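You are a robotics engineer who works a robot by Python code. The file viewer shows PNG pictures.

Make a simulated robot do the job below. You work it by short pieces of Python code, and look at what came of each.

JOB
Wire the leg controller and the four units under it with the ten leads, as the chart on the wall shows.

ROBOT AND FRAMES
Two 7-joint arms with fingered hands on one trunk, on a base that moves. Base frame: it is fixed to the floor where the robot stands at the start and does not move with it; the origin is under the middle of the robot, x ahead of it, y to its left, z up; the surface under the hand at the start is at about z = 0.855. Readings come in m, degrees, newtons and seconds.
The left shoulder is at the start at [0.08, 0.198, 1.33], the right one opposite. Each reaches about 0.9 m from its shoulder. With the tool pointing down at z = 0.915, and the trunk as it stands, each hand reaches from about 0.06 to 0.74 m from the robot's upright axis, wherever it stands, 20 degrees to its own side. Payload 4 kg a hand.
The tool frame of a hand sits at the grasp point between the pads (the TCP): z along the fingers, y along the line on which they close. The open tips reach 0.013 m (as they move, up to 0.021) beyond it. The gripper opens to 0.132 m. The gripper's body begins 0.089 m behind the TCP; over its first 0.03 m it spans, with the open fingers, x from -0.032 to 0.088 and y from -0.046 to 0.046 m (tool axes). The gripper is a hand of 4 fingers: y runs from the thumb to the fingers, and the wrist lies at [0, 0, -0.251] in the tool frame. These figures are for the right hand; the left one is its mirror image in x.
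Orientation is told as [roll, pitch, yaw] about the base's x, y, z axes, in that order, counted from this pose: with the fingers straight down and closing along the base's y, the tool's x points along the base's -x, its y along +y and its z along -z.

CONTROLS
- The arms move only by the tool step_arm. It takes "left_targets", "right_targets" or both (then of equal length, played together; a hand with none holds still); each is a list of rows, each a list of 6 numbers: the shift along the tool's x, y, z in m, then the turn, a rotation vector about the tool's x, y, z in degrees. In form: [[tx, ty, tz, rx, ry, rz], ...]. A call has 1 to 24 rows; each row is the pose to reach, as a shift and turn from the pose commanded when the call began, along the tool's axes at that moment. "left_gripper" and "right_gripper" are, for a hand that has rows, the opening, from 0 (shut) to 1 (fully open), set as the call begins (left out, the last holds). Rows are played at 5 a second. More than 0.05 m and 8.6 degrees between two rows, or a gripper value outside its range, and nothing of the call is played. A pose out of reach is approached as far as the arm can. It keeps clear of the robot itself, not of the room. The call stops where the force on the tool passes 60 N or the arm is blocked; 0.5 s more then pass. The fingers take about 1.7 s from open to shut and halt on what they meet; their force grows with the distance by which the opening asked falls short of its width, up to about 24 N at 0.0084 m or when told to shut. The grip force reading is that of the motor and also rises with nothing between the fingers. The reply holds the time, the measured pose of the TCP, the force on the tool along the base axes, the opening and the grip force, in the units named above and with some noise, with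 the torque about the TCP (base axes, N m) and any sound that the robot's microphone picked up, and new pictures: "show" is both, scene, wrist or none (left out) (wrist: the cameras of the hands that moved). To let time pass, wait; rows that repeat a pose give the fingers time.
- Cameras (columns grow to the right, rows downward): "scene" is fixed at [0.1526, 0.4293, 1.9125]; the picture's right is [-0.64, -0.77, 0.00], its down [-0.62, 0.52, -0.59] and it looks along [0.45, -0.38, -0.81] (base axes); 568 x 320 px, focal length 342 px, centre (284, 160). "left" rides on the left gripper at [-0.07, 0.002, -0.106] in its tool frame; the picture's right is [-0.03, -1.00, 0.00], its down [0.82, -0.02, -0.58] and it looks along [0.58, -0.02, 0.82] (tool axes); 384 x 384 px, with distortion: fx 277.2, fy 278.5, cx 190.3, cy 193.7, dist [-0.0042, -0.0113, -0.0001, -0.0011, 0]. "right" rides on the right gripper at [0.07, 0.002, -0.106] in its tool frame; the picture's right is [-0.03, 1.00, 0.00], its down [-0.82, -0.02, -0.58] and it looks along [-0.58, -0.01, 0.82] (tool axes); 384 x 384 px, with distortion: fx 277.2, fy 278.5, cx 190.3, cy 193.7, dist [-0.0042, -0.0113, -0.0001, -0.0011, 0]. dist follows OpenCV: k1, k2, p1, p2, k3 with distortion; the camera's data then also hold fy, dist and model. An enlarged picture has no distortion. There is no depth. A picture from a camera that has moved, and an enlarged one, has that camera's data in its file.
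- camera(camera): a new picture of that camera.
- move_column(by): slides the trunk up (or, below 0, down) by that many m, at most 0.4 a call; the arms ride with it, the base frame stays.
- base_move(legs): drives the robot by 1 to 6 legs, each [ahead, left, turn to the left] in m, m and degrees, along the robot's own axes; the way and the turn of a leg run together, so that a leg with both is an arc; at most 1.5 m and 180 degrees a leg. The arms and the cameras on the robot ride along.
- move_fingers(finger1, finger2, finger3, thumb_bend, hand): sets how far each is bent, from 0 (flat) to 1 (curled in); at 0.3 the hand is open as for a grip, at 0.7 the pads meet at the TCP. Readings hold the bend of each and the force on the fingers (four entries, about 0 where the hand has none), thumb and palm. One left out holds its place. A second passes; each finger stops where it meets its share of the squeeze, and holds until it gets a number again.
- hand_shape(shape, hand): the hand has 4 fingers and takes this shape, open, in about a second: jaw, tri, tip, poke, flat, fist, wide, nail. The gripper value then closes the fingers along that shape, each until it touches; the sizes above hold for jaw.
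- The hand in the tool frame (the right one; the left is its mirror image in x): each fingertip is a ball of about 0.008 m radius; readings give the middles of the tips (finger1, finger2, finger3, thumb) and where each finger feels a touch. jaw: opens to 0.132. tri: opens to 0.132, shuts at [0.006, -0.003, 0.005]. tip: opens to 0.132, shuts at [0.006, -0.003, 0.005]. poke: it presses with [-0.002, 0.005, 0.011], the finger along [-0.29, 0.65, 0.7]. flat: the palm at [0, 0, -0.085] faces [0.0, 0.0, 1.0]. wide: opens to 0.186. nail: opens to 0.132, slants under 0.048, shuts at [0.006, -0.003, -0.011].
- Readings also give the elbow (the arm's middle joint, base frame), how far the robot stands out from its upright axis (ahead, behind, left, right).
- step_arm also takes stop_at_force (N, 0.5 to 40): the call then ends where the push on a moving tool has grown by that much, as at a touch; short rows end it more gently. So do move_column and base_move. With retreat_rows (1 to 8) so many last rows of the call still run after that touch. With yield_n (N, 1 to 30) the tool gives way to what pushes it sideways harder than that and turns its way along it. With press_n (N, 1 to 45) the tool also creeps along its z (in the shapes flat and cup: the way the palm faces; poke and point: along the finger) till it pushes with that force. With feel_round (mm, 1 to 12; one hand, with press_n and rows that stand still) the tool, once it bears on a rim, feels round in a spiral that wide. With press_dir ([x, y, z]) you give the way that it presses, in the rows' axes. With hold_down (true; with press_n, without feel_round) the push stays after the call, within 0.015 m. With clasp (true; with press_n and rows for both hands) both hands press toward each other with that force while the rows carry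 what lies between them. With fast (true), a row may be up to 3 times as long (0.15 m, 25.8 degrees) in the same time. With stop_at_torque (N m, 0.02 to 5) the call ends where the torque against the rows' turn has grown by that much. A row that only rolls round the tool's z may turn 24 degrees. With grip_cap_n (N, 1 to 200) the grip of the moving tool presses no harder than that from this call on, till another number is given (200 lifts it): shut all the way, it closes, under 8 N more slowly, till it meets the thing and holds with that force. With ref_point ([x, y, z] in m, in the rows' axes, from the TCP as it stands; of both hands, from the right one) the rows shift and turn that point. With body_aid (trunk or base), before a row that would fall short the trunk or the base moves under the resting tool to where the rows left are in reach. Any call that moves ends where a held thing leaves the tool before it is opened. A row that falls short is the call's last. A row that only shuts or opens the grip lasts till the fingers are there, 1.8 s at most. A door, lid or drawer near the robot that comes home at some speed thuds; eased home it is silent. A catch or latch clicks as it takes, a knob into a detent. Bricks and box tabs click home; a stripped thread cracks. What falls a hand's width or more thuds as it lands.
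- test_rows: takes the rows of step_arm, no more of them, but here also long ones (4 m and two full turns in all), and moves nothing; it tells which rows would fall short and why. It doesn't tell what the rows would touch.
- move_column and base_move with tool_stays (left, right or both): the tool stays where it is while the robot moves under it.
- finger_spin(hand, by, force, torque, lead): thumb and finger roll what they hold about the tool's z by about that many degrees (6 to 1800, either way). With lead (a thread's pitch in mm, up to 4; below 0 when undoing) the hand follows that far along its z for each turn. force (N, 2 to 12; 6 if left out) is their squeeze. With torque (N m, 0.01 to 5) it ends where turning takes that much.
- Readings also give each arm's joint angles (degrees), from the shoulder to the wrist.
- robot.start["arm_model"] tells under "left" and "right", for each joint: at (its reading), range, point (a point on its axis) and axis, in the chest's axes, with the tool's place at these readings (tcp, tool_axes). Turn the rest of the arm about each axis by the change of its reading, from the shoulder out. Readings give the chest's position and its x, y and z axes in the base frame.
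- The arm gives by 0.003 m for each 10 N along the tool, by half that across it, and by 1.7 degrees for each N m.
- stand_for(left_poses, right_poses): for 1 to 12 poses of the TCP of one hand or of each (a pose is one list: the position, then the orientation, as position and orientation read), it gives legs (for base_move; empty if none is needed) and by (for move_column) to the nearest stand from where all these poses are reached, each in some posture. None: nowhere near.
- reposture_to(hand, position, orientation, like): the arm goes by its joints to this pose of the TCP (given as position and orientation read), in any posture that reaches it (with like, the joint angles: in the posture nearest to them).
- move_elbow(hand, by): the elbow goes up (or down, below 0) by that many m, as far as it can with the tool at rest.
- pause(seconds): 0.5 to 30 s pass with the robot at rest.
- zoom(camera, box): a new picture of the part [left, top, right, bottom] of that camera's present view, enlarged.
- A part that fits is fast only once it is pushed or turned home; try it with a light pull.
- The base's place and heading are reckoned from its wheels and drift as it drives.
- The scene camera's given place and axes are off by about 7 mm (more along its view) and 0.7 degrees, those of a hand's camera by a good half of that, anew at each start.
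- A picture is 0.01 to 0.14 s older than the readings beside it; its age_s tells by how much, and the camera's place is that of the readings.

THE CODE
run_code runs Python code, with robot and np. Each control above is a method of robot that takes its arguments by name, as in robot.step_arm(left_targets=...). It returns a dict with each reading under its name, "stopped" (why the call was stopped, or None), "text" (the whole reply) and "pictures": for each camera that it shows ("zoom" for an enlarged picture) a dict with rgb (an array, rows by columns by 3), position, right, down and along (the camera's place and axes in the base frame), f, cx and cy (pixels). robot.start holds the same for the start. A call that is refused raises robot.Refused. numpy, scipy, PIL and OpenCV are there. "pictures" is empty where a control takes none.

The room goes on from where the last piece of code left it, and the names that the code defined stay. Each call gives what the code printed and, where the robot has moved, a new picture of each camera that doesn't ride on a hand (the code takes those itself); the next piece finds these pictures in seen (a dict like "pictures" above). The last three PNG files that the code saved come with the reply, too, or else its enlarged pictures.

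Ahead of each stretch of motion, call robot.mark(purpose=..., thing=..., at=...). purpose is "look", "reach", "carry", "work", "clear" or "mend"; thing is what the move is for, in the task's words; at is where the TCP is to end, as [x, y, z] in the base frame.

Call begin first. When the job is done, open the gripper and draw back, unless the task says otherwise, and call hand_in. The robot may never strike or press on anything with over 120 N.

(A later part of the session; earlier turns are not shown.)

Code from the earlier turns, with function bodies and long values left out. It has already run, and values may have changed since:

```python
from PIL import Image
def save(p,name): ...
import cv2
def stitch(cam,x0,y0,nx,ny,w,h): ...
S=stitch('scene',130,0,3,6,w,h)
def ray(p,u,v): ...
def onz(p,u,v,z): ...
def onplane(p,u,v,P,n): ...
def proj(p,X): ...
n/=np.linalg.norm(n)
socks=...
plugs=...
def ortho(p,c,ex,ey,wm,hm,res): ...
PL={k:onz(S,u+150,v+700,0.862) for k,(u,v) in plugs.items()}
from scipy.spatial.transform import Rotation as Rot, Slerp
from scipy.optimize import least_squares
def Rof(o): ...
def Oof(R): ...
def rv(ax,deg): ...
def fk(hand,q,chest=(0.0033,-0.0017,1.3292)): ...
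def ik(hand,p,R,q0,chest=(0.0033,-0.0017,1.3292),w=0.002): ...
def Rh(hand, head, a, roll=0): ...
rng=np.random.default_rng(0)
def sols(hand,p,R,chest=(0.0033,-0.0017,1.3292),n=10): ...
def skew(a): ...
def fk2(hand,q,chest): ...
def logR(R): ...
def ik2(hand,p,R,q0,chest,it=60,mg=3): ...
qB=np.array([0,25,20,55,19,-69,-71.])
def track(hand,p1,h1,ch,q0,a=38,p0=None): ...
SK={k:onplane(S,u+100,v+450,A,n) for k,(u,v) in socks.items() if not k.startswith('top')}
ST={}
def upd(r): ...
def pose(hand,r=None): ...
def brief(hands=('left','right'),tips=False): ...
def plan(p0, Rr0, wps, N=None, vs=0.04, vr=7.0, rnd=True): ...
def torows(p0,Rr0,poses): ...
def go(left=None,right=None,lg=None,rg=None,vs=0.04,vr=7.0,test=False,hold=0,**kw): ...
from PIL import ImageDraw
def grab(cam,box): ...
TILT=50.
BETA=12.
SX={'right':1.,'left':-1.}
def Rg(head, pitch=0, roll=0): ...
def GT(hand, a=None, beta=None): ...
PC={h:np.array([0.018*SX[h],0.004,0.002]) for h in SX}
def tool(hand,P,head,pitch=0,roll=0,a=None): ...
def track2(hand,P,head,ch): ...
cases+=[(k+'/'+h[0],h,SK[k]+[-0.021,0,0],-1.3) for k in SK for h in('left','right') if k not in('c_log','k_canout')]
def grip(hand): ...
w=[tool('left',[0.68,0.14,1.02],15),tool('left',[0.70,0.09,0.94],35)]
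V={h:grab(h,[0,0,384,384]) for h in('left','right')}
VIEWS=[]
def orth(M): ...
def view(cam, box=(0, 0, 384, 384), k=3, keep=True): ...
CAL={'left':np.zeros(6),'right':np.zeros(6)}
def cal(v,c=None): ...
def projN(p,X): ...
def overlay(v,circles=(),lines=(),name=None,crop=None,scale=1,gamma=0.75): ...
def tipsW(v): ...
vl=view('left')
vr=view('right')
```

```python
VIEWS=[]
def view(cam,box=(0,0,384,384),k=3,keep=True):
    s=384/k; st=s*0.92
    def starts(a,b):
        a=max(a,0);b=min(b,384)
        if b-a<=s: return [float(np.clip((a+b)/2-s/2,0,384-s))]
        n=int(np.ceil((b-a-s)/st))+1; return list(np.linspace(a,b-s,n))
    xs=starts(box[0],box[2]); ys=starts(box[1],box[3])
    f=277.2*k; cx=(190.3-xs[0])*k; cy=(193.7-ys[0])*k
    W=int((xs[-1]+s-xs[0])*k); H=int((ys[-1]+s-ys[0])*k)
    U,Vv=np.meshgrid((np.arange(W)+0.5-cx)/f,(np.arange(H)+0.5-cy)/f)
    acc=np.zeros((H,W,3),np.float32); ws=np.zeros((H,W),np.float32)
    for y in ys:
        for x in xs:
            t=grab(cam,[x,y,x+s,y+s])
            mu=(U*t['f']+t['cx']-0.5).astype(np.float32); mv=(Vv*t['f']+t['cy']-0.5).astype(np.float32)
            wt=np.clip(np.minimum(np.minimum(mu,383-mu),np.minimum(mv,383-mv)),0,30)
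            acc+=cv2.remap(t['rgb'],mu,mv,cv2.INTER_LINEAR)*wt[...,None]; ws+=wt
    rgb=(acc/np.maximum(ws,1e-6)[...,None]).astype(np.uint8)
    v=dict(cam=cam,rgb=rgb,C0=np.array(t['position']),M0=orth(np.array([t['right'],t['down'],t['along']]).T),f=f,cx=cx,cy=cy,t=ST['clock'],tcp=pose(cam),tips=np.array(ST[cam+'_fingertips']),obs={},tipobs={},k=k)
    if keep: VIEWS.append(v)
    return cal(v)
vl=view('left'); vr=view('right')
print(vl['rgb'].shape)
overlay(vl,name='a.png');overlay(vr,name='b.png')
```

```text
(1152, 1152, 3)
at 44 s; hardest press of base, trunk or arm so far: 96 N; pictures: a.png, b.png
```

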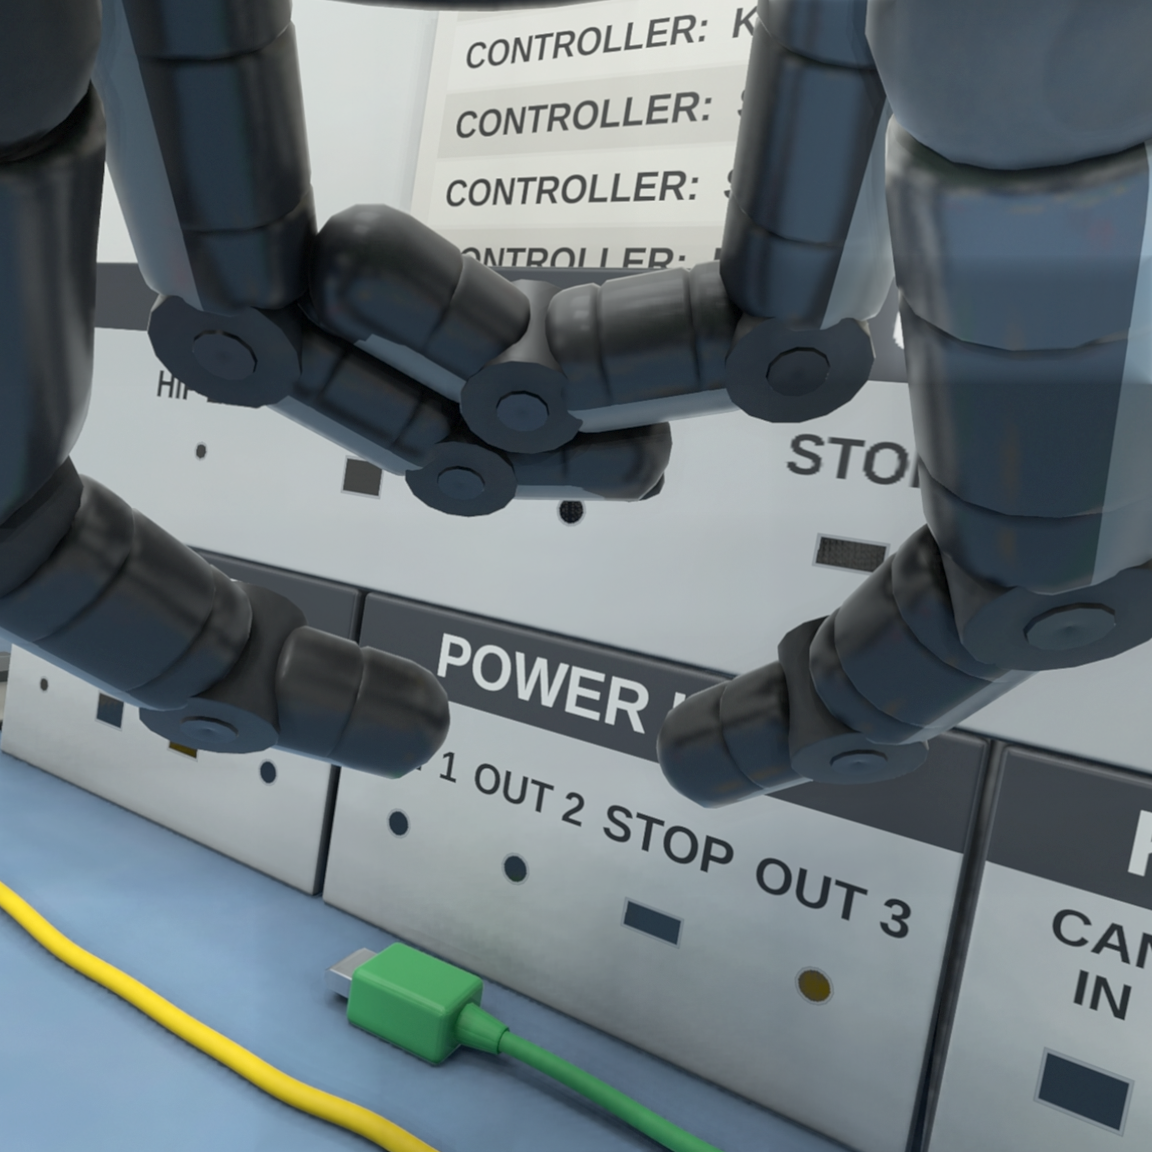

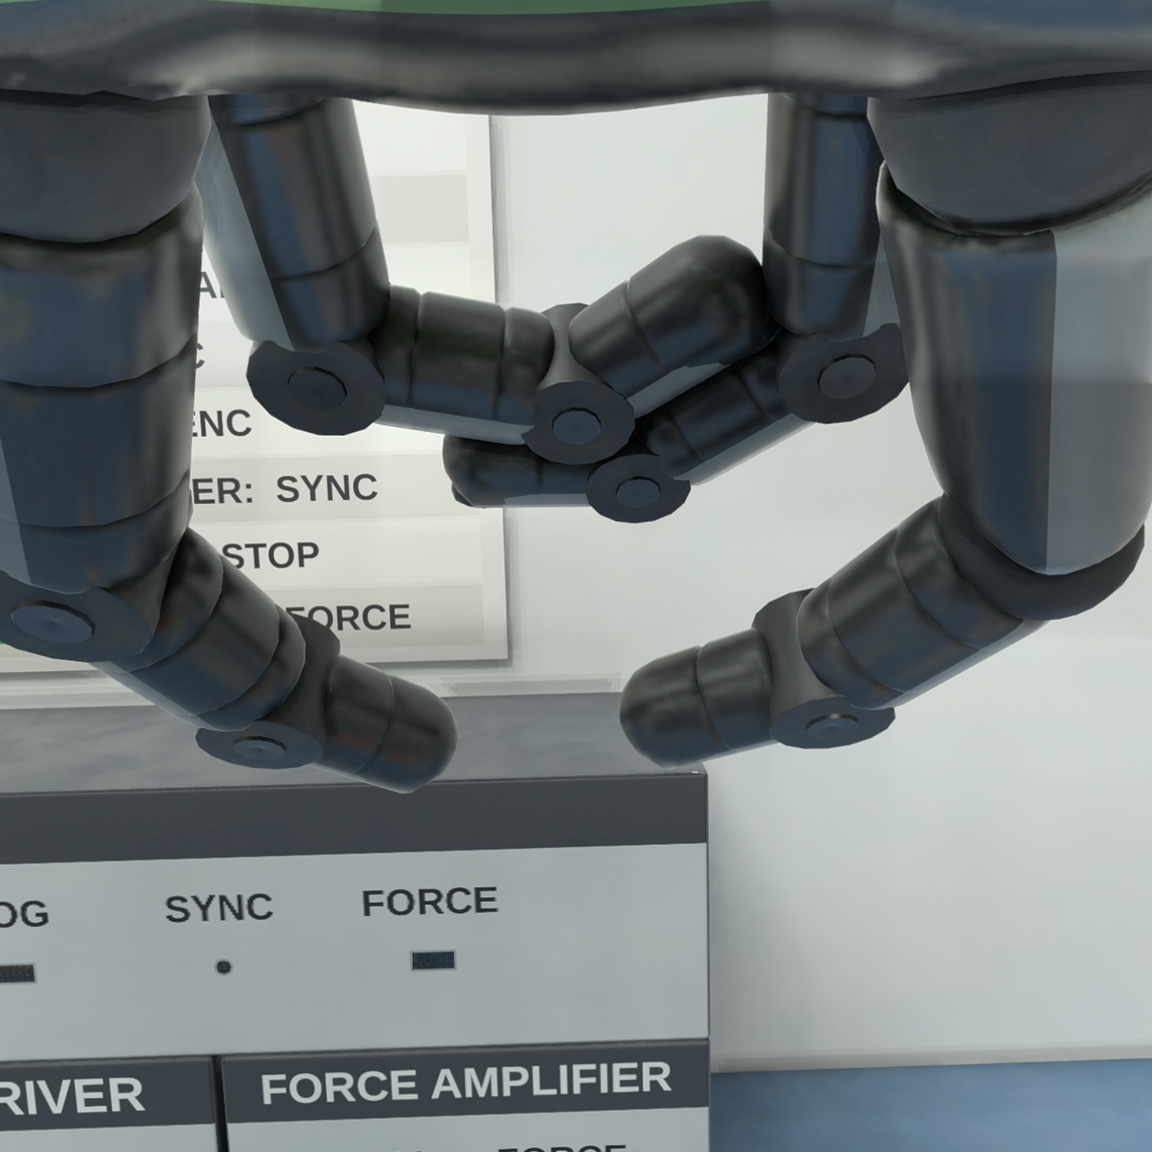

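```python
def blob(v,uv,rad):
    # centroid of dark patch near uv (pixel-edge coords)
    g=v['rgb'].astype(np.float32); g=g.min(2) if True else g.mean(2)
    u,w_=int(uv[0]),int(uv[1]); r=int(rad)
    if u-r<0 or w_-r<0 or u+r>=g.shape[1] or w_+r>=g.shape[0]: return None
    a=cv2.GaussianBlur(g[w_-r:w_+r+1,u-r:u+r+1],(0,0),0.7); hi=np.percentile(a,75); lo=a[r-2:r+3,r-2:r+3].mean()
    lo=min(lo,np.percentile(a,3))
    if hi-lo<35: return None
    nl,lab,stt,cen=cv2.connectedComponentsWithStats((a<(hi+lo)/2).astype(np.uint8))
    if nl<2: return None
    i=1+np.argmin(np.linalg.norm(cen[1:]-r,axis=1)+1e3*(stt[1:,4]<12))
    x,y,ww,hh,ar=stt[i]
    if x==0 or y==0 or x+ww>2*r or y+hh>2*r: return None
    return cen[i]+[u-r+0.5,w_-r+0.5],ar
NAMES=list(SK)
# scene observations
S['cam']='scene'; S['C0']=np.array(S['position']); S['M0']=orth(np.array([S['right'],S['down'],S['along']]).T); S['obs']={}; S['tipobs']={}; S['cx']=924.;S['cy']=960.;S['f']=342.3*6
for k in NAMES:
    b=blob(S,np.array(socks[k])+[100,450],18 if k[2:] not in('enc','48','1','2','3','sync','hipenc','kneeenc') else 10)
    if b: S['obs'][k]=b[0]
print(len(S['obs']))
def addobs(v,d):
    for k,(u,w_,r) in d.items():
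        b=blob(v,(1152-u,1152-w_),r)
        if b: v['obs'][k]=b[0]
        else: print('miss',k)
addobs(vl,{'c_hipenc':(201,451,15),'c_can':(362,477,28),'c_stop':(851,554,42),'h_enc':(44,685,14),'h_48':(268,772,18),'p_1':(399,823,20),'p_2':(515,868,22),'p_stop':(652,922,40),'p_3':(814,986,28),'k_canin':(1084,1090,58)})
vl['obs']['c_48']=np.array([1152-570.7,1152-511.5])
addobs(vr,{'c_sync':(224,967,18),'c_force':(433,960,32)})
vl['tipobs']={3:np.array([1152-391,1152-715.]),0:np.array([1152-714,1152-749.])}
vr['tipobs']={0:np.array([1152-400,1152-735.]),3:np.array([1152-679,1152-708.])}
s0={k:(SK[k][1]-0.03)/0.99976 for k in NAMES}
CAL['scene']=np.zeros(6)
PAN=dict(x=0.789,y=0.03,yaw=-1.26,zu=0.9717,zl=0.8827,s=dict(s0))
def sock(k,P=None):
    P=P or PAN; a=np.radians(P['yaw'])
    return np.array([P['x']-np.sin(a)*P['s'][k],P['y']+np.cos(a)*P['s'][k],P['zu'] if k[0]=='c' else P['zl']])
def BA(views=None,verbose=True,sp=0.00025,sr=0.07):
    vs=[v for v in (views or VIEWS) if v['obs'] or v['tipobs']]
    def unpack(x):
        C={'left':x[0:6],'right':x[6:12],'scene':x[12:18]}
        P=dict(x=x[18],y=0.03,yaw=x[19]*100,zu=x[20],zl=x[21],s=dict(zip(NAMES,x[22:22+len(NAMES)])))
        return C,P,x[22+len(NAMES):].reshape(-1,6)
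    def res(x,det=False):
        C,P,D=unpack(x); out=[]; info=[]
        for h in('left','right'): out+=[C[h][:3]/0.005,C[h][3:]/np.radians(0.45)]
        out+=[C['scene'][:3]/0.01,C['scene'][3:]/np.radians(0.8)]
        XS={k:sock(k,P) for k in NAMES}
        for i,v in enumerate(vs+[S]):
            w=dict(v); cal(w,C[v['cam']])
            if v['tipobs']:
                e=(projN(w,tipsW(v)[list(v['tipobs'])])-np.array(list(v['tipobs'].values())))/w['f']*0.115; out.append(e.ravel()/0.0008)
                if det: info.append((i,'tips',(e*1000).round(2).tolist()))
            if v is not S:
                w['position']=w['position']+D[i,:3]; M=Rot.from_rotvec(D[i,3:]).as_matrix()@w['M']; w['right'],w['down'],w['along']=M.T
                out+=[D[i,:3]/sp,D[i,3:]/np.radians(sr)]
            if v['obs']:
                e=projN(w,np.array([XS[k] for k in v['obs']]))-np.array(list(v['obs'].values())); out.append(e.ravel()/0.6)
                if det: info.append((i,v['cam'],len(e),'rms px %.2f max %.1f'%(np.sqrt((e**2).mean()),np.abs(e).max()),(D[i]*[1e3,1e3,1e3,57.3,57.3,57.3]).round(2).tolist() if v is not S else None))
        return info if det else np.concatenate(out)
    x0=np.r_[CAL['left'],CAL['right'],CAL['scene'],PAN['x'],PAN['yaw']/100,PAN['zu'],PAN['zl'],[PAN['s'][k] for k in NAMES],np.zeros(6*len(vs))]
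    s=least_squares(res,x0,x_scale=1e-3,loss='soft_l1',f_scale=2.0,max_nfev=30)
    C,P,D=unpack(s.x); CAL.update({k:np.array(c) for k,c in C.items()}); PAN.update(P)
    for v in VIEWS+[S]: cal(v)
    if verbose:
        sd=np.sqrt(np.diag(np.linalg.pinv(s.jac.T@s.jac)))
        for j,h in enumerate(('left','right','scene')): print(h,(CAL[h]*[1e3,1e3,1e3,57.3,57.3,57.3]).round(2),'+-',(sd[6*j:6*j+6]*[1e3,1e3,1e3,57.3,57.3,57.3]).round(2))
        print({k:round(float(PAN[k]),4) for k in('x','yaw','zu','zl')},sd[18:22]); print({k:round(float(sock(k)[1]),4) for k in NAMES})
        for l in res(s.x,True)[-(verbose if verbose is not True else 8):]: print(l)
BA()
print('table z at panel foot',onplane(S,308,1288,sock('h_enc'),n),onplane(S,1136,765,sock('a_force'),n))
for nm,(u,v_) in dict(post1=(1224,160),post2=(1347,70),block=(1165,25),plateA=(1145,152),plateB=(1229,225),tray=(1269,270)).items(): print(nm,onz(S,u+150,v_+700,0.865))
```

```text
22
miss c_can
miss c_stop
left [-5.05  0.72  7.67 -0.06 -0.1  -0.31] +- [0.83 0.86 2.27 0.25 0.31 0.15]
right [-0.67  2.44 -3.21 -0.03  0.1   0.02] +- [1.01 1.07 2.39 0.37 0.35 0.24]
scene [-3.02  6.82 -0.31 -0.2   0.17 -0.76] +- [6.31 3.74 5.87 0.17 0.28 0.27]
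{'x': 0.7781, 'yaw': -0.4083, 'zu': 0.9696, 'zl': 0.8795} [0.0025 0.0032 0.001  0.0013]
{'c_hipenc': 0.2685, 'c_can': 0.2024, 'c_48': 0.1363, 'c_stop': 0.0699, 'c_kneeenc': 0.0037, 'c_log': -0.0625, 'c_sync': -0.1287, 'c_force': -0.1948, 'h_enc': 0.3334, 'h_canin': 0.2963, 'h_canout': 0.2592, 'h_48': 0.2222, 'p_1': 0.1731, 'p_2': 0.1359, 'p_stop': 0.0986, 'p_3': 0.0616, 'k_canin': 0.0123, 'k_canout': -0.0246, 'k_48': -0.0619, 'k_enc': -0.0988, 'a_sync': -0.1736, 'a_force': -0.2337}
(0, 'tips', [[-0.25, -0.4], [0.1, 0.49]])
(0, 'left', 9, 'rms px 0.13 max 0.3', [0.01, -0.01, -0.0, -0.0, -0.0, -0.0])
(1, 'tips', [[0.05, 0.11], [-0.09, -0.07]])
(1, 'right', 2, 'rms px 0.04 max 0.1', [-0.01, 0.0, 0.0, 0.0, -0.0, 0.0])
(2, 'scene', 22, 'rms px 0.10 max 0.3', None)
table z at panel foot [0.7807 0.3557 0.8526] [ 0.7752 -0.2813  0.8517]
post1 [ 0.6087 -0.3372  0.865 ]
post2 [ 0.6101 -0.4597  0.865 ]
block [ 0.7166 -0.3933  0.865 ]
plateA [ 0.646  -0.3018  0.865 ]
plateB [ 0.5698 -0.3004  0.865 ]
tray [ 0.5295 -0.2939  0.865 ]
at 44 s; hardest press of base, trunk or arm so far: 96 N; pictures: none, as the robot has not moved
```

```python
ZT=0.852
PL={k:onz(S,u+150,v_+700,ZT+0.006) for k,(u,v_) in plugs.items()}
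print({k:PL[k].round(3).tolist() for k in PL})
def spheres(hand,yf=0.025,yt=-0.019):
    sp=[]
    def chain(pts,rs,nm):
        for i in range(len(pts)-1):
            for s in np.linspace(0,1,4): sp.append((np.array(pts[i])*(1-s)+np.array(pts[i+1])*s,rs[i]*(1-s)+rs[i+1]*s,nm+str(i)))
    chain([(0.018,yf,0.005),(0.018,0.037+(yf-0.025)*0.85,-0.011),(0.018,0.05+(yf-0.025)*0.4,-0.036),(0.018,0.035,-0.09)],[.008,.0095,.0115,.012],'f1_')
    chain([(0.018,yt,-0.001),(0.018,-0.036+(yt+0.019)*0.85,-0.012),(0.018,-0.049+(yt+0.019)*0.4,-0.036),(0.018,-0.035,-0.09)],[.008,.0095,.0115,.012],'th_')
    chain([(-0.018,-0.018,-0.045),(-0.018,0.003,-0.027),(-0.018,0.036,-0.034),(-0.018,0.035,-0.09)],[.008,.0105,.0125,.012],'f2_')
    chain([(-0.018,0.010,-0.018),(-0.018,-0.008,-0.017),(-0.018,-0.036,-0.036),(-0.018,-0.035,-0.09)],[.009,.011,.0125,.012],'f3_')
    for x in(-0.02,0.02):
        for y in(-0.031,0,0.031):
            for z in(-0.10,-0.125): sp.append((np.array([x,y,z]),0.016,'palm'))
    sp+=[(np.array([-0.048,0,-0.125]),0.018,'box'),(np.array([0.076,0.002,-0.115]),0.019,'cam'),(np.array([0,0,-0.16]),0.04,'flange'),(np.array([0,0,-0.21]),0.05,'wrist'),(np.array([0,0,-0.25]),0.06,'wrist')]
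    return np.array([s[0]*[SX[hand],1,1] for s in sp]),np.array([s[1] for s in sp]),[s[2] for s in sp]
def boxd(X,lo,hi):
    d=np.maximum(np.maximum(np.array(lo)-X,X-np.array(hi)),-1); return np.linalg.norm(np.maximum(d,0),axis=1)+np.minimum(d.max(1),0)
def clear(hand,ps,**kw):
    c,rr,nm=spheres(hand,**kw); out={}
    for p,R in ps:
        X=p+c@R.T; Xp=X.copy(); Xp[:,0]-=-np.radians(PAN['yaw'])*(X[:,1]-0.03)
        for o,d in dict(panel=boxd(Xp,[PAN['x'],-0.282,0.8],[0.9,0.357,1.03]),table=X[:,2]-ZT,post=np.minimum(boxd(X,[0.603,-0.343,0.8],[0.615,-0.331,0.985]),boxd(X,[0.604,-0.466,0.8],[0.616,-0.454,0.985])),plate=boxd(X,[0.40,-0.8,0.8],[0.648,-0.292,0.885]),frame=boxd(X,[0.42,0.385,0.8],[0.58,0.7,0.875]),peg=boxd(X,[0.485,0.39,0.8],[0.515,0.42,0.91])).items():
            d=d-rr; i=d.argmin()
            if o not in out or d[i]*1000<out[o][0]: out[o]=(round(d[i]*1000,1),nm[i])
    return {o:(float(a),b) for o,(a,b) in out.items() if a<40}
def chk(hand,w,**kw): print(hand,'clearance mm',clear(hand,plan(*pose(hand),w,vs=0.005,vr=2),**kw))
w=[tool('right',[0.69,-0.25,1.02],-15),tool('right',[0.715,-0.275,0.925],-35)]
chk('right',w); go(right=w,test=True)
robot.mark(purpose='reach',thing='right plug of the green lead by the panel',at=w[-1][0].tolist())
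go(right=w); brief(('right',))
vr=view('right'); overlay(vr,[(sock(k),0.003,'magenta') for k in NAMES]+[(PL['G1R'],0.002,'white')],name='a.png')
```

```text
{'G1L': [0.753, 0.142, 0.858], 'G1R': [0.765, -0.33, 0.858], 'Y1L': [0.724, 0.314, 0.858], 'Y1R': [0.702, -0.16, 0.858], 'R1L': [0.664, 0.274, 0.858], 'R1R': [0.658, -0.201, 0.858], 'R2L': [0.634, 0.464, 0.858], 'R2R': [0.614, -0.011, 0.858], 'B1L': [0.597, 0.342, 0.858], 'B1R': [0.599, -0.132, 0.858], 'Y2L': [0.556, 0.234, 0.858], 'Y2R': [0.566, -0.24, 0.858], 'G2L': [0.507, 0.337, 0.858], 'G2R': [0.516, -0.136, 0.858], 'R3L': [0.492, 0.213, 0.858], 'R3R': [0.49, -0.26, 0.858], 'Y3L': [0.472, 0.315, 0.858], 'Y3R': [0.471, -0.159, 0.858], 'B2L': [0.443, 0.231, 0.858], 'B2R': [0.432, -0.244, 0.858]}
right clearance mm {'post': (31.1, 'th_2')}
5 rows: every row is in reach
right fingertips at the last pose, as now bent (base frame): [[0.727, -0.256, 0.926], [0.69, -0.296, 0.979], [0.722, -0.277, 0.966], [0.704, -0.291, 0.925]]
t 46.4 stopped: None
  right [ 0.7221 -0.2834  0.9382] [11.6, -50.1, -34.5] F [-0.5, -0.2, -0.2] open 0.0258 grip 0.0 ff [0.0, 0.0, 0.0, 0.0, 0.0, 0.1] q [  3. -26.  61.  69.   2. -65. -43.]
   ["right joints allow a turn about the tool's z of: [210.0, -130.0]", 'hardest press of base, trunk or arm so far: 96 N', 'stops so far: 1']
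at 46 s; hardest press of base, trunk or arm so far: 96 N; pictures: scene, a.png
```

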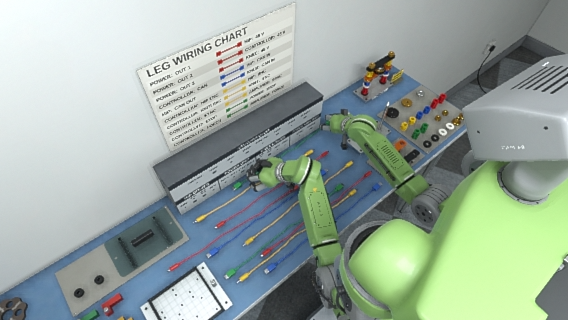

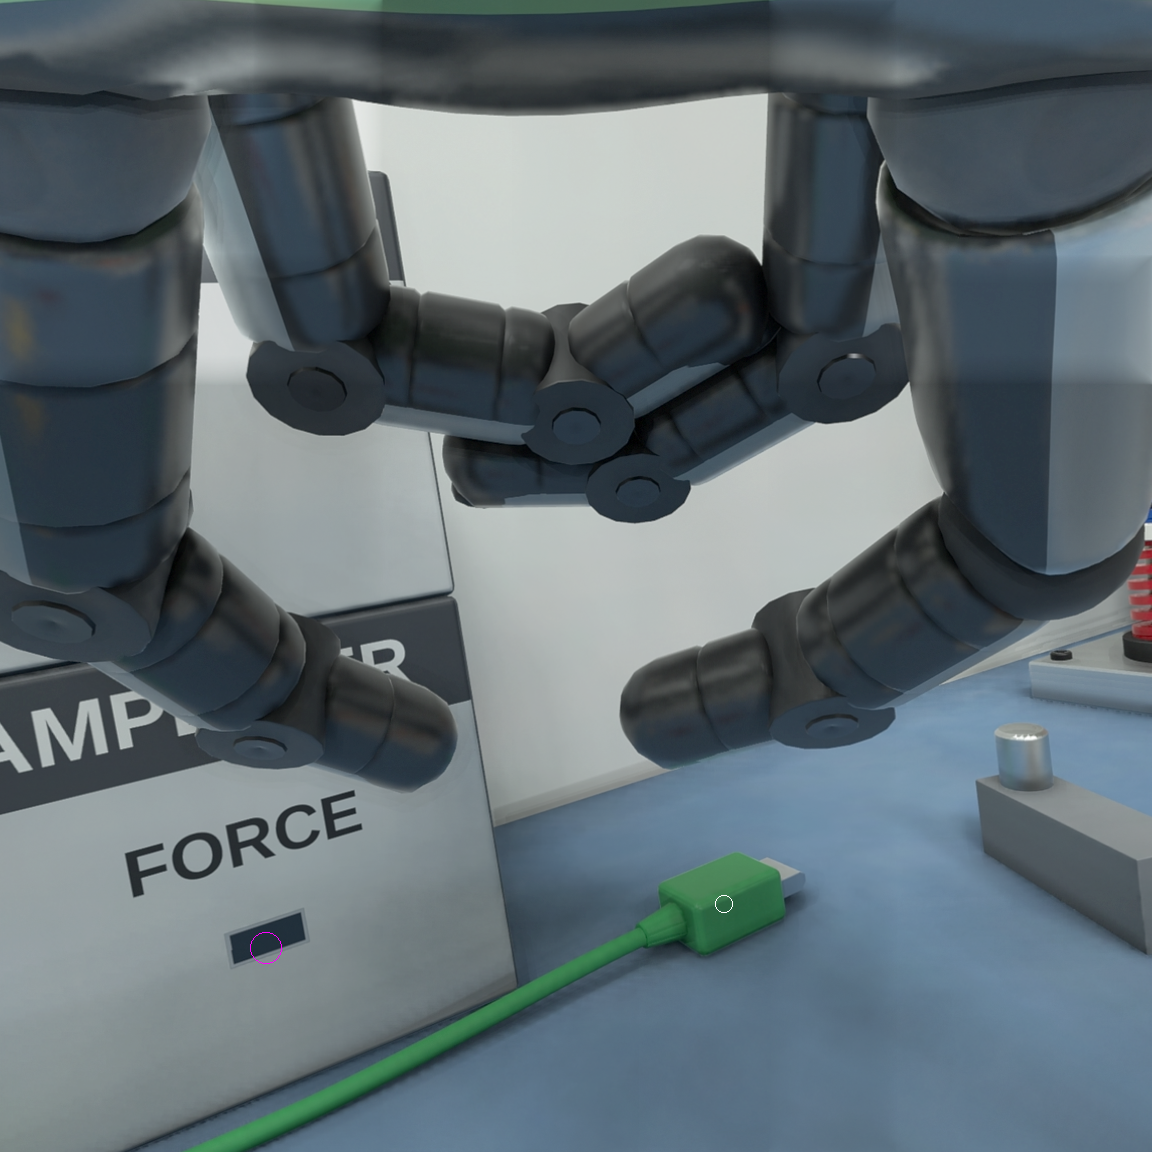

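```python
from scipy.spatial import ConvexHull
from scipy.ndimage import map_coordinates, distance_transform_edt as edt
SZ={k:(0.0065 if ('can' in k) else 0.0065 if k[2:] in('stop','force','log') else 0.0035) for k in NAMES}
def autoobs(v,tol=0.004):
    for k in NAMES:
        X=sock(k); z=(X-v['position'])@v['along']
        if z<0.05: continue
        uv=proj(v,X); sc=v['f']/z
        o=ortho(dict(v,cx=v['cx']-0.5,cy=v['cy']-0.5),X,[np.sin(np.radians(PAN['yaw'])),-np.cos(np.radians(PAN['yaw'])),0],[0,0,-1],0.0262,0.0202,0.0001)
        g=cv2.GaussianBlur(o.astype(np.float32).min(2),(0,0),1.5); hi=np.percentile(g,70); c=g[60:142,90:172]; lo=np.percentile(c,5)
        if hi-lo<35: continue
        nl,lab,stt,cen=cv2.connectedComponentsWithStats((g<(hi+lo)/2).astype(np.uint8))
        if nl<2: continue
        i=1+np.argmin(np.linalg.norm(cen[1:]-[131,101],axis=1)+1e3*(stt[1:,4]<500)); x,y,ww,hh,ar=stt[i]
        if x==0 or y==0 or x+ww>=g.shape[1] or y+hh>=g.shape[0]: continue
        ew,eh=HOLE[stype(k)]
        if abs(ww*0.1-ew)>0.9 or abs(hh*0.1-eh)>0.9: continue
        fill=ar/(ww*hh)
        if (ew==eh and not 0.7<fill<0.86) or (ew!=eh and fill<0.86): continue
        d=(cen[i]-[g.shape[1]/2,g.shape[0]/2])*1e-4
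        if np.linalg.norm(d)>tol: continue
        v['obs'][k]=proj(v,X+d[0]*np.array([np.sin(np.radians(PAN['yaw'])),-np.cos(np.radians(PAN['yaw'])),0])+[0,0,-d[1]])
        v.setdefault('det',{})[k]=((d*1000).round(2).tolist(),round(ww*0.1,1),round(hh*0.1,1))
    return v.get('det')
def stype(k): return 'B' if 'can' in k else 'G' if k[2:] in('stop','force','log') else 'Y' if (k.endswith('enc') or k.endswith('sync')) else 'R'
HOLE={'B':(12.8,8.4),'G':(12.8,5.2),'Y':(4.2,4.2),'R':(6.2,6.2)}
vl=VIEWS[0]
print(autoobs(vl)); print(autoobs(vr)); BA()
def around(cam,X,k=6,half=32):
    c=grab(cam,[0,0,384,384]); v=cal(dict(cam=cam,C0=np.array(c['position']),M0=orth(np.array([c['right'],c['down'],c['along']]).T),f=277.2,cx=190.3,cy=193.7))
    u,w_=proj(v,X); return view(cam,(u-half,w_-half,u+half,w_+half),k=k,keep=False)
gl=around('left',PL['G1L'],half=45); gr=around('right',PL['G1R'],half=45)
Image.fromarray(np.hstack([overlay(gl)[:520],overlay(gr)[:520]])).save('a.png')
```

```text
{'c_hipenc': ([0.04, -0.1], np.float64(4.7), np.float64(4.5)), 'c_48': ([0.03, -0.01], np.float64(6.8), np.float64(5.9)), 'h_enc': ([0.01, 0.03], np.float64(4.7), np.float64(4.5)), 'h_48': ([-0.07, 0.02], np.float64(6.8), np.float64(6.6)), 'p_1': ([-0.07, 0.04], np.float64(6.8), np.float64(6.7)), 'p_2': ([-0.05, -0.01], np.float64(6.8), np.float64(6.6)), 'p_stop': ([-0.15, 0.01], np.float64(13.5), np.float64(5.9)), 'p_3': ([-0.04, -0.02], np.float64(6.6), np.float64(6.5)), 'k_canin': ([-0.19, 0.01], np.float64(13.2), np.float64(9.2))}
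{'a_force': ([0.75, -1.74], np.float64(13.3), np.float64(5.7))}
left [-5.72  1.05  5.53 -0.24  0.06 -0.4 ] +- [0.8  0.88 1.98 0.23 0.28 0.14]
right [-0.88  1.7  -4.68 -0.36  0.16 -0.08] +- [0.93 1.   1.98 0.35 0.29 0.23]
scene [-1.45  7.46  2.12 -0.15  0.17 -0.93] +- [6.15 3.56 5.6  0.16 0.25 0.24]
{'x': 0.7763, 'yaw': -0.2015, 'zu': 0.9708, 'zl': 0.8809} [0.0024 0.0028 0.0008 0.0011]
{'c_hipenc': 0.2672, 'c_can': 0.2012, 'c_48': 0.1352, 'c_stop': 0.0692, 'c_kneeenc': 0.0031, 'c_log': -0.0629, 'c_sync': -0.129, 'c_force': -0.195, 'h_enc': 0.3316, 'h_canin': 0.2946, 'h_canout': 0.2577, 'h_48': 0.2208, 'p_1': 0.1718, 'p_2': 0.1347, 'p_stop': 0.0977, 'p_3': 0.0607, 'k_canin': 0.0116, 'k_canout': -0.0253, 'k_48': -0.0625, 'k_enc': -0.0994, 'a_sync': -0.174, 'a_force': -0.2341}
(0, 'tips', [[-0.34, -0.66], [0.8, 0.19]])
(0, 'left', 9, 'rms px 0.08 max 0.2', [0.02, -0.03, 0.05, -0.0, -0.01, -0.0])
(1, 'tips', [[-0.11, 0.42], [0.18, 0.17]])
(1, 'right', 2, 'rms px 0.07 max 0.1', [0.03, 0.01, 0.07, 0.01, -0.03, 0.0])
(2, 'right', 1, 'rms px 0.10 max 0.1', [-0.05, 0.02, -0.12, 0.0, 0.03, 0.0])
(3, 'scene', 22, 'rms px 0.08 max 0.2', None)
at 46 s; hardest press of base, trunk or arm so far: 96 N; pictures: a.png
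```

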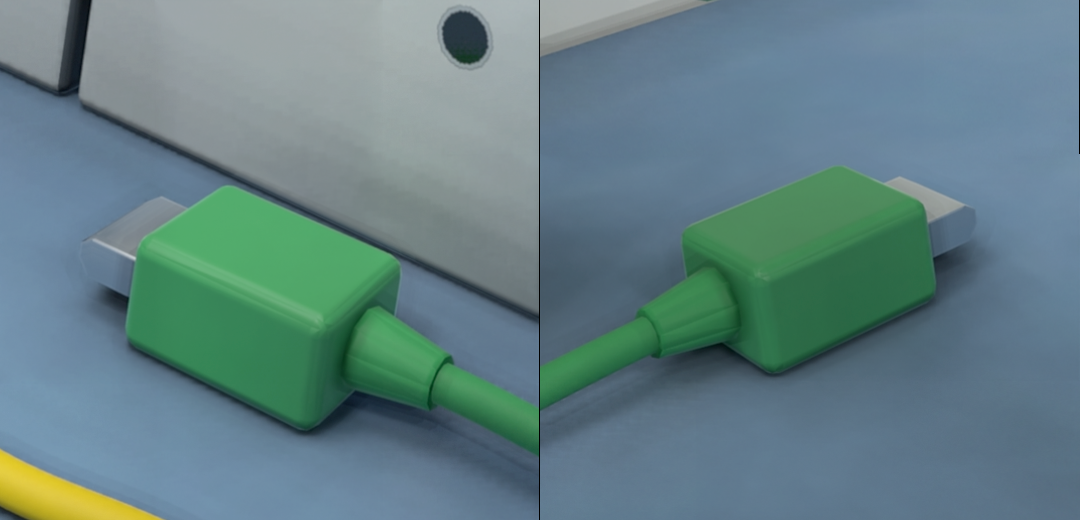

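```python
HOLE={'B':(13.2,9.2),'G':(13.4,5.8),'Y':(4.6,4.6),'R':(6.7,6.7)}
DIM={'G':dict(L=0.026,W=0.017,H=0.014,r=0.0015,tl=0.0095,tw=0.012,th=0.0045),'B':dict(L=0.026,W=0.017,H=0.014,r=0.0015,tl=0.012,tw=0.012,th=0.008),
     'Y':dict(L=0.026,W=0.0135,H=0.0135,r=0.0005,tl=0.014,tw=0.0035,th=0.0035),'R':dict(L=0.026,W=0.0135,H=0.0135,r=0.0005,tl=0.0095,tw=0.0055,th=0.0055)}
SR=dict(l=0.010,r0=0.004,r1=0.0025)
_s=rng.normal(size=(4000,3)); _i=np.arange(150); _z=1-2*(_i+.5)/150; _ph=_i*2.399963; SPH=np.c_[np.sqrt(1-_z**2)*np.cos(_ph),np.sqrt(1-_z**2)*np.sin(_ph),_z]; SPH=np.vstack([SPH,np.eye(3),-np.eye(3)])
_a=np.linspace(0,2*np.pi,64,endpoint=False); CIR=np.c_[0*_a,np.cos(_a),np.sin(_a)]
def bodypts(t,d=None):
    d=d or DIM[t]; r=d['r']
    if t in'GB': return np.sign(SPH+1e-9)*(np.array([d['L'],d['W'],d['H']])/2-r)+SPH*r if True else 0
    o=[]
    for sg in(-1,1):
        for an in(0,45,90): o.append(CIR*(d['W']/2-r+r*np.cos(np.radians(an)))+[sg*(d['L']/2-r+r*np.sin(np.radians(an))),0,0])
    return np.vstack(o)
def srpts(t,d=None):
    d=d or DIM[t]; return np.vstack([CIR*SR['r0']+[-d['L']/2,0,0],CIR*SR['r1']+[-d['L']/2-SR['l'],0,0]])
def tippts(t,d=None):
    d=d or DIM[t]
    sec=np.array([[0,a*d['tw']/2,b*d['th']/2] for a in(-1,1) for b in(-1,1)]) if t in'GB' else CIR*d['tw']/2
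    return np.vstack([sec+[d['L']/2,0,0],sec+[d['L']/2+d['tl']-0.0012,0,0],sec*0.65+[d['L']/2+d['tl'],0,0]])
def score(rgb,t):
    a=rgb.astype(np.float32)+4; R_,G_,B_=a[...,0],a[...,1],a[...,2]; s=R_+G_+B_
    if t=='G': return (G_-np.maximum(R_,B_))/s*3/0.5
    if t=='R': return (R_-np.maximum(G_,B_))/s*3/1.0
    if t=='Y': return (np.minimum(R_,G_)-B_)/s*3/0.8
    if t=='B': return ((B_-G_)/s*3-0.27)/0.5
def hullpoly(v,X):
    q=projN(v,X); return q[ConvexHull(q).vertices]
def resample(poly,n):
    P=np.vstack([poly,poly[:1]]); d=np.r_[0,np.cumsum(np.linalg.norm(np.diff(P,axis=0),axis=1))]; t=np.linspace(0,d[-1],n,endpoint=False)
    Q=np.c_[np.interp(t,d,P[:,0]),np.interp(t,d,P[:,1])]; T=np.roll(Q,-1,0)-np.roll(Q,1,0); T/=np.linalg.norm(T,axis=1)[:,None]; N=np.c_[T[:,1],-T[:,0]]
    if ((Q-Q.mean(0))*N).sum()<0: N=-N
    return Q,N
def sdist(poly,Q):
    A_=poly;B_=np.roll(poly,-1,0);E=B_-A_; ln=np.linalg.norm(E,axis=1); k=ln>1e-9; A_=A_[k];E=E[k]/ln[k][:,None]; N=np.c_[E[:,1],-E[:,0]]
    if ((A_-poly.mean(0))*N).sum()<0: N=-N
    return ((Q[:,None,:]-A_[None])*N[None]).sum(2).max(1)
def edgepts(v,t,c,Gm,d,rng_mm,usesr=True):
    key='sc'+t
    if key not in v: v[key]=cv2.GaussianBlur(score(v['rgb'],t),(0,0),0.8); v['lum']=cv2.GaussianBlur(v['rgb'].astype(np.float32).max(2),(0,0),0.8)
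    px=v['f']/((c-v['position'])@v['along'])/1000; w=max(3,rng_mm*px); ts=np.arange(-w,w+0.01,0.5)
    pb=hullpoly(v,c+bodypts(t,d)@Gm.T); ps=hullpoly(v,c+srpts(t,d)@Gm.T); out=[]
    for j,(poly,other,nn) in enumerate(((pb,ps,160),(ps,pb,60))):
        if j and not usesr: out.append(np.zeros((0,2))); continue
        Q,N=resample(poly,nn); keep=sdist(other,Q)>0.5*px
        if j:
            e=proj(v,c+Gm@[-(d or DIM[t])['L']/2-SR['l'],0,0]); keep&=np.linalg.norm(Q-e,axis=1)>SR['r1']*1000*px*1.25
        E=[]
        for q,nv in zip(Q[keep],N[keep]):
            P=q+ts[:,None]*nv-0.5
            if P.min()<1 or P[:,0].max()>v['rgb'].shape[1]-2 or P[:,1].max()>v['rgb'].shape[0]-2: continue
            s=map_coordinates(v[key],P[:,::-1].T,order=1); lo=np.percentile(s,10); hi=np.percentile(s,85)
            if hi<0.4 or lo>0.3 or hi-lo<0.3: continue
            th=(max(lo,-0.15)+min(hi,1.0))/2; cr=np.where((s[:-1]>th)&(s[1:]<=th))[0]
            if not len(cr): continue
            i=cr[np.argmin(np.abs(ts[cr]))]; tt=ts[i]+0.5*(s[i]-th)/(s[i]-s[i+1]); e=q+tt*nv
            if 'occ' in v:
                o=(e+nv*0.3*px).astype(int)
                if 0<=o[1]<v['occ'].shape[0] and 0<=o[0]<v['occ'].shape[1] and v['occ'][o[1],o[0]]: continue
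            E.append(e)
        out.append(np.array(E).reshape(-1,2))
    return out
def fitplug(vs,t,c0,ang0,free='xyh',dims=(),prior=None,rngs=(4,2.5,1.5,0.8,0.5),usesr=True,verbose=True):
    # params x y z head pitch roll + dims
    names='xyzhpr'; idx=[names.index(k) for k in free]; x=np.r_[np.array(c0)*1000,ang0]; d=dict(DIM[t]); xi=x.copy()
    def unp(p):
        y=x.copy(); y[idx]=p[:len(idx)]; dd=dict(d)
        for k,val in zip(dims,p[len(idx):]): dd[k]=val/1000
        if t in'RY': dd['H']=dd['W']
        return y,dd
    for rg_ in rngs:
        E=[edgepts(v,t,x[:3]/1000,Rg(*x[3:]),d,rg_,usesr) for v in vs]
        def res(p):
            y,dd=unp(p); c=y[:3]/1000; Gm=Rg(*y[3:]); o=[]
            for v,(eb,es) in zip(vs,E):
                if len(eb): o.append(sdist(hullpoly(v,c+bodypts(t,dd)@Gm.T),eb))
                if len(es): o.append(0.6*sdist(hullpoly(v,c+srpts(t,dd)@Gm.T),es))
            if prior: o.append(np.atleast_1d(prior(y,dd)))
            return np.concatenate(o)
        p0=np.r_[x[idx],[d[k]*1000 for k in dims]]
        s=least_squares(lambda dp:res(p0+dp),0*p0,loss='cauchy',f_scale=max(1.0,rg_*1.5),jac=lambda dp:np.array([(res(p0+dp+0.02*e)-res(p0+dp-0.02*e))/0.04 for e in np.eye(len(p0))]).T,max_nfev=15)
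        x,d=unp(p0+s.x)
    F=dict(t=t,c=x[:3]/1000,ang=x[3:],G=Rg(*x[3:]),d=d,E=E,rms=float(np.sqrt(np.median(s.fun**2))),n=[len(e[0])+len(e[1]) for e in E])
    if verbose: print(t,'c',F['c'],'head/pitch/roll',F['ang'].round(1),{k:round(d[k]*1000,2) for k in dims},'med px %.2f'%F['rms'],F['n'])
    return F
def drawfit(v,F,i=0,extra=(),half=None,scale=1):
    a=(255*(v['rgb']/255.)**0.75).astype(np.uint8); im=Image.fromarray(a)
    if scale!=1: im=im.resize((int(im.width*scale),int(im.height*scale)),Image.LANCZOS)
    d=ImageDraw.Draw(im)
    for fn,col in((bodypts,'white'),(srpts,'white'),(tippts,'cyan')):
        q=hullpoly(v,F['c']+fn(F['t'],F['d'])@F['G'].T)*scale-0.5; d.line([tuple(x) for x in np.vstack([q,q[:1]])],fill=col)
    if i is not None:
        for e in np.vstack(F['E'][i])*scale-0.5: d.ellipse([e[0]-1,e[1]-1,e[0]+1,e[1]+1],fill='magenta')
    for X,rad,col in extra:
        z=(np.array(X)-v['position'])@v['along']; a,b=proj(v,X)*scale; rr=max(2,rad*v['f']/z*scale); d.ellipse([a-rr,b-rr,a+rr,b+rr],outline=col)
    if half:
        u,w_=proj(v,F['c'])*scale; im=im.crop([int(u-half),int(w_-half),int(u-half)+2*half,int(w_-half)+2*half])
    return np.array(im.rotate(180) if v['cam']!='scene' else im)
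ims=[]
for v,k,hd in((gl,'G1L',90),(gr,'G1R',-90)):
    c0=onz(S,plugs[k][0]+150,plugs[k][1]+700,0.860)
    F=fitplug([cal(v),S],'G',c0,[hd,0,0],free='xyzhp',dims=('L','W','H','r')); globals()['F'+k]=F
    ims.append(np.hstack([drawfit(v,F,0,half=260),drawfit(S,F,1,half=260,scale=4)]))
Image.fromarray(np.vstack(ims)).save('a.png')
```

```text
G c [0.7511 0.1414 0.8555] head/pitch/roll [92.3 -0.3  0. ] {'L': np.float64(26.14), 'W': np.float64(17.17), 'H': np.float64(13.16), 'r': np.float64(2.3)} med px 0.25 [153, 142]
G c [ 0.7674 -0.3318  0.8575] head/pitch/roll [-87.7   0.1   0. ] {'L': np.float64(25.64), 'W': np.float64(16.82), 'H': np.float64(12.79), 'r': np.float64(2.18)} med px 0.24 [160, 157]
at 46 s; hardest press of base, trunk or arm so far: 96 N; pictures: a.png
```

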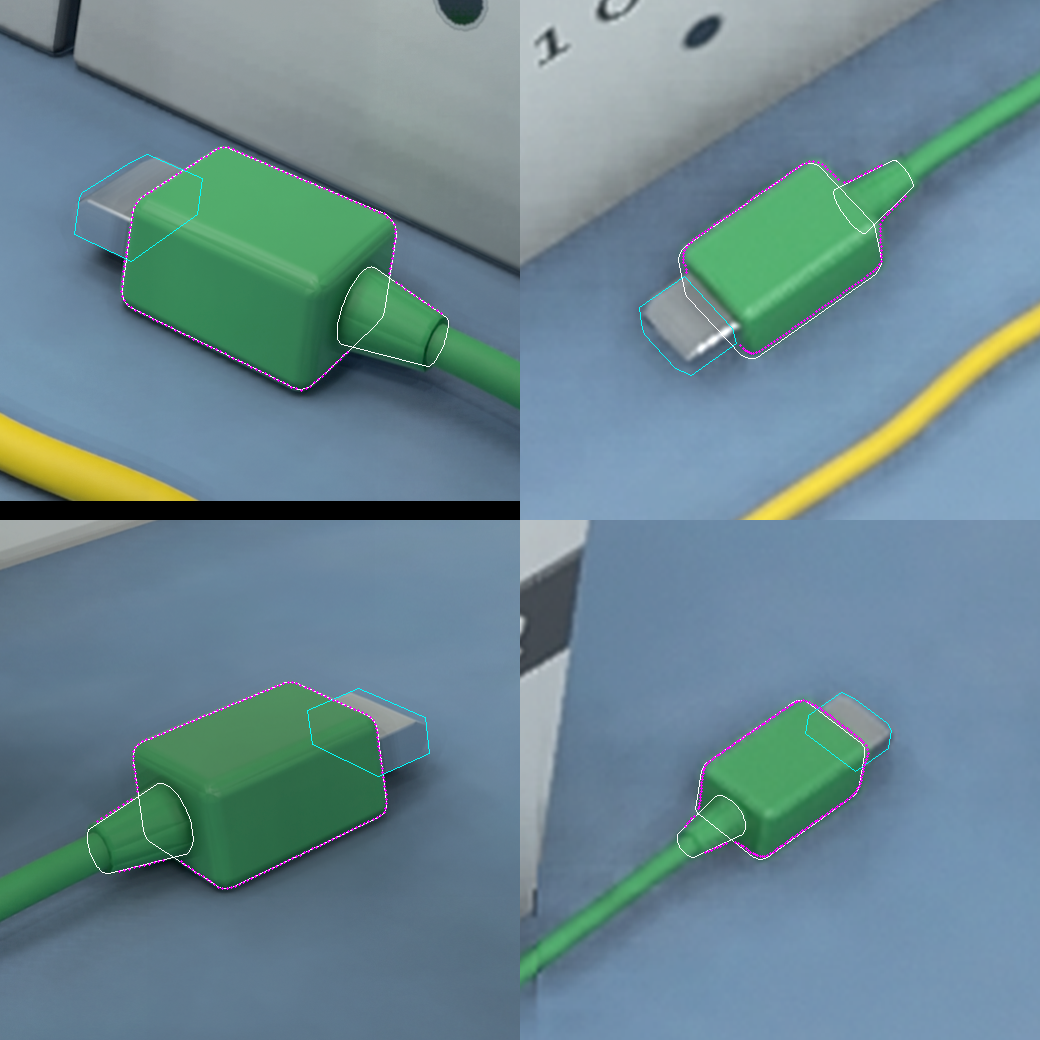

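```python
DIM['G'].update(L=0.026,W=0.017,H=0.013,r=0.0022); DIM['B'].update(H=0.013,r=0.0022)
for t in'RY': DIM[t].update(W=0.013,H=0.013)
ZT=0.851
print('block',onz(vr,1152-983,1152-848,ZT),onz(vr,1152-1145,1152-948,ZT))
def tipat(hand,i,X,head,roll=0):
    R=Rg(head,0,roll)@GT(hand); return np.array(X)-R@np.array(ST[hand+'_fingertips'][i]),R
def plugd(hand,p,R,F,**kw):
    c,rr,nm=spheres(hand,**kw); X=((p+c@R.T)-F['c'])@F['G']; d=F['d']
    r=d['r']; h=np.array([d['L'],d['W'],d['H']])/2-r
    db=boxd(X,-h,h)-r-rr; ds=boxd(X,[-0.05,-0.0001,-0.0001],[-0.013,0.0001,0.0001])-0.0035-rr; dt=boxd(X,[0,-d['tw']/2,-d['th']/2],[0.013+d['tl'],d['tw']/2,d['th']/2])-rr
    return [(round(float(a.min()*1000),1),nm[a.argmin()]) for a in(db,ds,dt)]
hk=np.array([0.7645,0.1195,ZT+0.009])
for hd in(45,50,55):
    ps=tipat('left',0,hk,hd); print(hd,clear('left',[ps],yf=0.0235,yt=-0.028),plugd('left',*ps,FG1L,yf=0.0235,yt=-0.028))
```

```text
block [ 0.7541 -0.4054  0.851 ] [ 0.7041 -0.3882  0.851 ]
45 {'panel': (3.3, 'f2_1'), 'table': (-1.9, 'th_0')} [(3.1, 'f1_0'), (0.8, 'f1_0'), (6.7, 'th_0')]
50 {'panel': (2.5, 'f2_1'), 'table': (-1.9, 'th_0')} [(3.2, 'f1_0'), (0.8, 'f1_0'), (10.1, 'th_0')]
55 {'panel': (1.7, 'f2_1'), 'table': (-1.9, 'th_0')} [(3.3, 'f1_0'), (0.9, 'f1_0'), (13.1, 'th_0')]
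at 46 s; hardest press of base, trunk or arm so far: 96 N; pictures: none, as the robot has not moved
```

```python
ps=tipat('left',0,hk,48); print(clear('left',[ps],yf=0.0235,yt=-0.0196),plugd('left',*ps,FG1L,yf=0.0235,yt=-0.0196))
w=[tipat('left',0,hk+[-0.008,0,0.035],48),tipat('left',0,hk+[-0.002,0,0.016],48)]
chk('left',w); 
robot.mark(purpose='reach',thing='left plug of the green lead by the panel',at=ps[0].tolist())
go(left=w,vs=0.025); brief(('left',))
vl=view('left'); print(autoobs(vl)); BA()
F=fitplug([vl],'G',FG1L['c'],FG1L['ang'],free='xyzh'); 
print('tips',tipsW(vl)[[0,3]])
Image.fromarray(drawfit(vl,F,0,extra=[(t,0.008,'red') for t in tipsW(vl)])).save('a.png')
```

```text
{'panel': (2.9, 'f2_1'), 'table': (-0.8, 'th_0')} [(1.2, 'th_0'), (0.8, 'f1_0'), (3.8, 'th_0')]
left clearance mm {'panel': (4.9, 'f2_1'), 'table': (15.3, 'th_0')}
t 47.8 stopped: None
  left [0.7484 0.1431 0.8898] [12.3, 50.1, -131.7] F [0.3, 0.5, 0.3] open 0.03 grip 0.1 ff [0.1, 0.0, 0.1, 0.0, 0.0, 0.0] q [-22.  -6.  50.  50. -22. -78.   4.]
   ["left joints allow a turn about the tool's z of: [180.0, -170.0]", 'hardest press of base, trunk or arm so far: 96 N', 'stops so far: 1']
{'c_can': ([-2.15, 0.2], np.float64(13.2), np.float64(9.2)), 'h_canin': ([-1.87, 0.41], np.float64(13.1), np.float64(9.2)), 'h_canout': ([-1.95, 0.45], np.float64(13.1), np.float64(9.1)), 'h_48': ([-2.06, 0.51], np.float64(6.8), np.float64(6.6)), 'p_1': ([-2.06, 0.57], np.float64(6.6), np.float64(6.5)), 'p_2': ([-1.93, 0.68], np.float64(6.6), np.float64(6.7))}
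left [-6.32  1.52  3.14 -0.19  0.5  -0.38] +- [0.76 0.75 1.44 0.15 0.24 0.11]
right [-1.12  1.72 -4.49 -0.4   0.24 -0.21] +- [0.93 0.91 1.98 0.32 0.28 0.22]
scene [ 5.09  7.   -1.59 -0.19 -0.09 -1.25] +- [4.75 3.13 4.49 0.14 0.21 0.21]
{'x': 0.7749, 'yaw': 0.1878, 'zu': 0.971, 'zl': 0.8808} [0.0017 0.0025 0.0007 0.0008]
{'c_hipenc': 0.268, 'c_can': 0.2019, 'c_48': 0.1356, 'c_stop': 0.0695, 'c_kneeenc': 0.0032, 'c_log': -0.0629, 'c_sync': -0.1293, 'c_force': -0.1952, 'h_enc': 0.3328, 'h_canin': 0.2955, 'h_canout': 0.2585, 'h_48': 0.2216, 'p_1': 0.1725, 'p_2': 0.1353, 'p_stop': 0.098, 'p_3': 0.0609, 'k_canin': 0.0117, 'k_canout': -0.0252, 'k_48': -0.0625, 'k_enc': -0.0995, 'a_sync': -0.1742, 'a_force': -0.2344}
(0, 'tips', [[-1.21, -0.59], [0.83, 0.29]])
(0, 'left', 9, 'rms px 0.14 max 0.3', [0.05, 0.26, -0.05, 0.02, 0.0, 0.01])
(1, 'tips', [[0.02, 0.34], [0.25, -0.01]])
(1, 'right', 2, 'rms px 0.14 max 0.2', [0.02, 0.01, 0.07, 0.01, -0.03, 0.01])
(2, 'right', 1, 'rms px 0.08 max 0.1', [-0.04, -0.01, -0.1, -0.0, 0.03, -0.0])
(3, 'left', 6, 'rms px 0.16 max 0.3', [-0.02, -0.27, 0.08, -0.02, -0.01, 0.01])
(4, 'scene', 22, 'rms px 0.12 max 0.3', None)
G c [0.7485 0.1419 0.8562] head/pitch/roll [92.  -0.3  0. ] {} med px 0.16 [159]
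tips [[0.7595 0.1191 0.8759]
 [0.7281 0.1494 0.874 ]]
at 48 s; hardest press of base, trunk or arm so far: 96 N; pictures: scene, a.png
```

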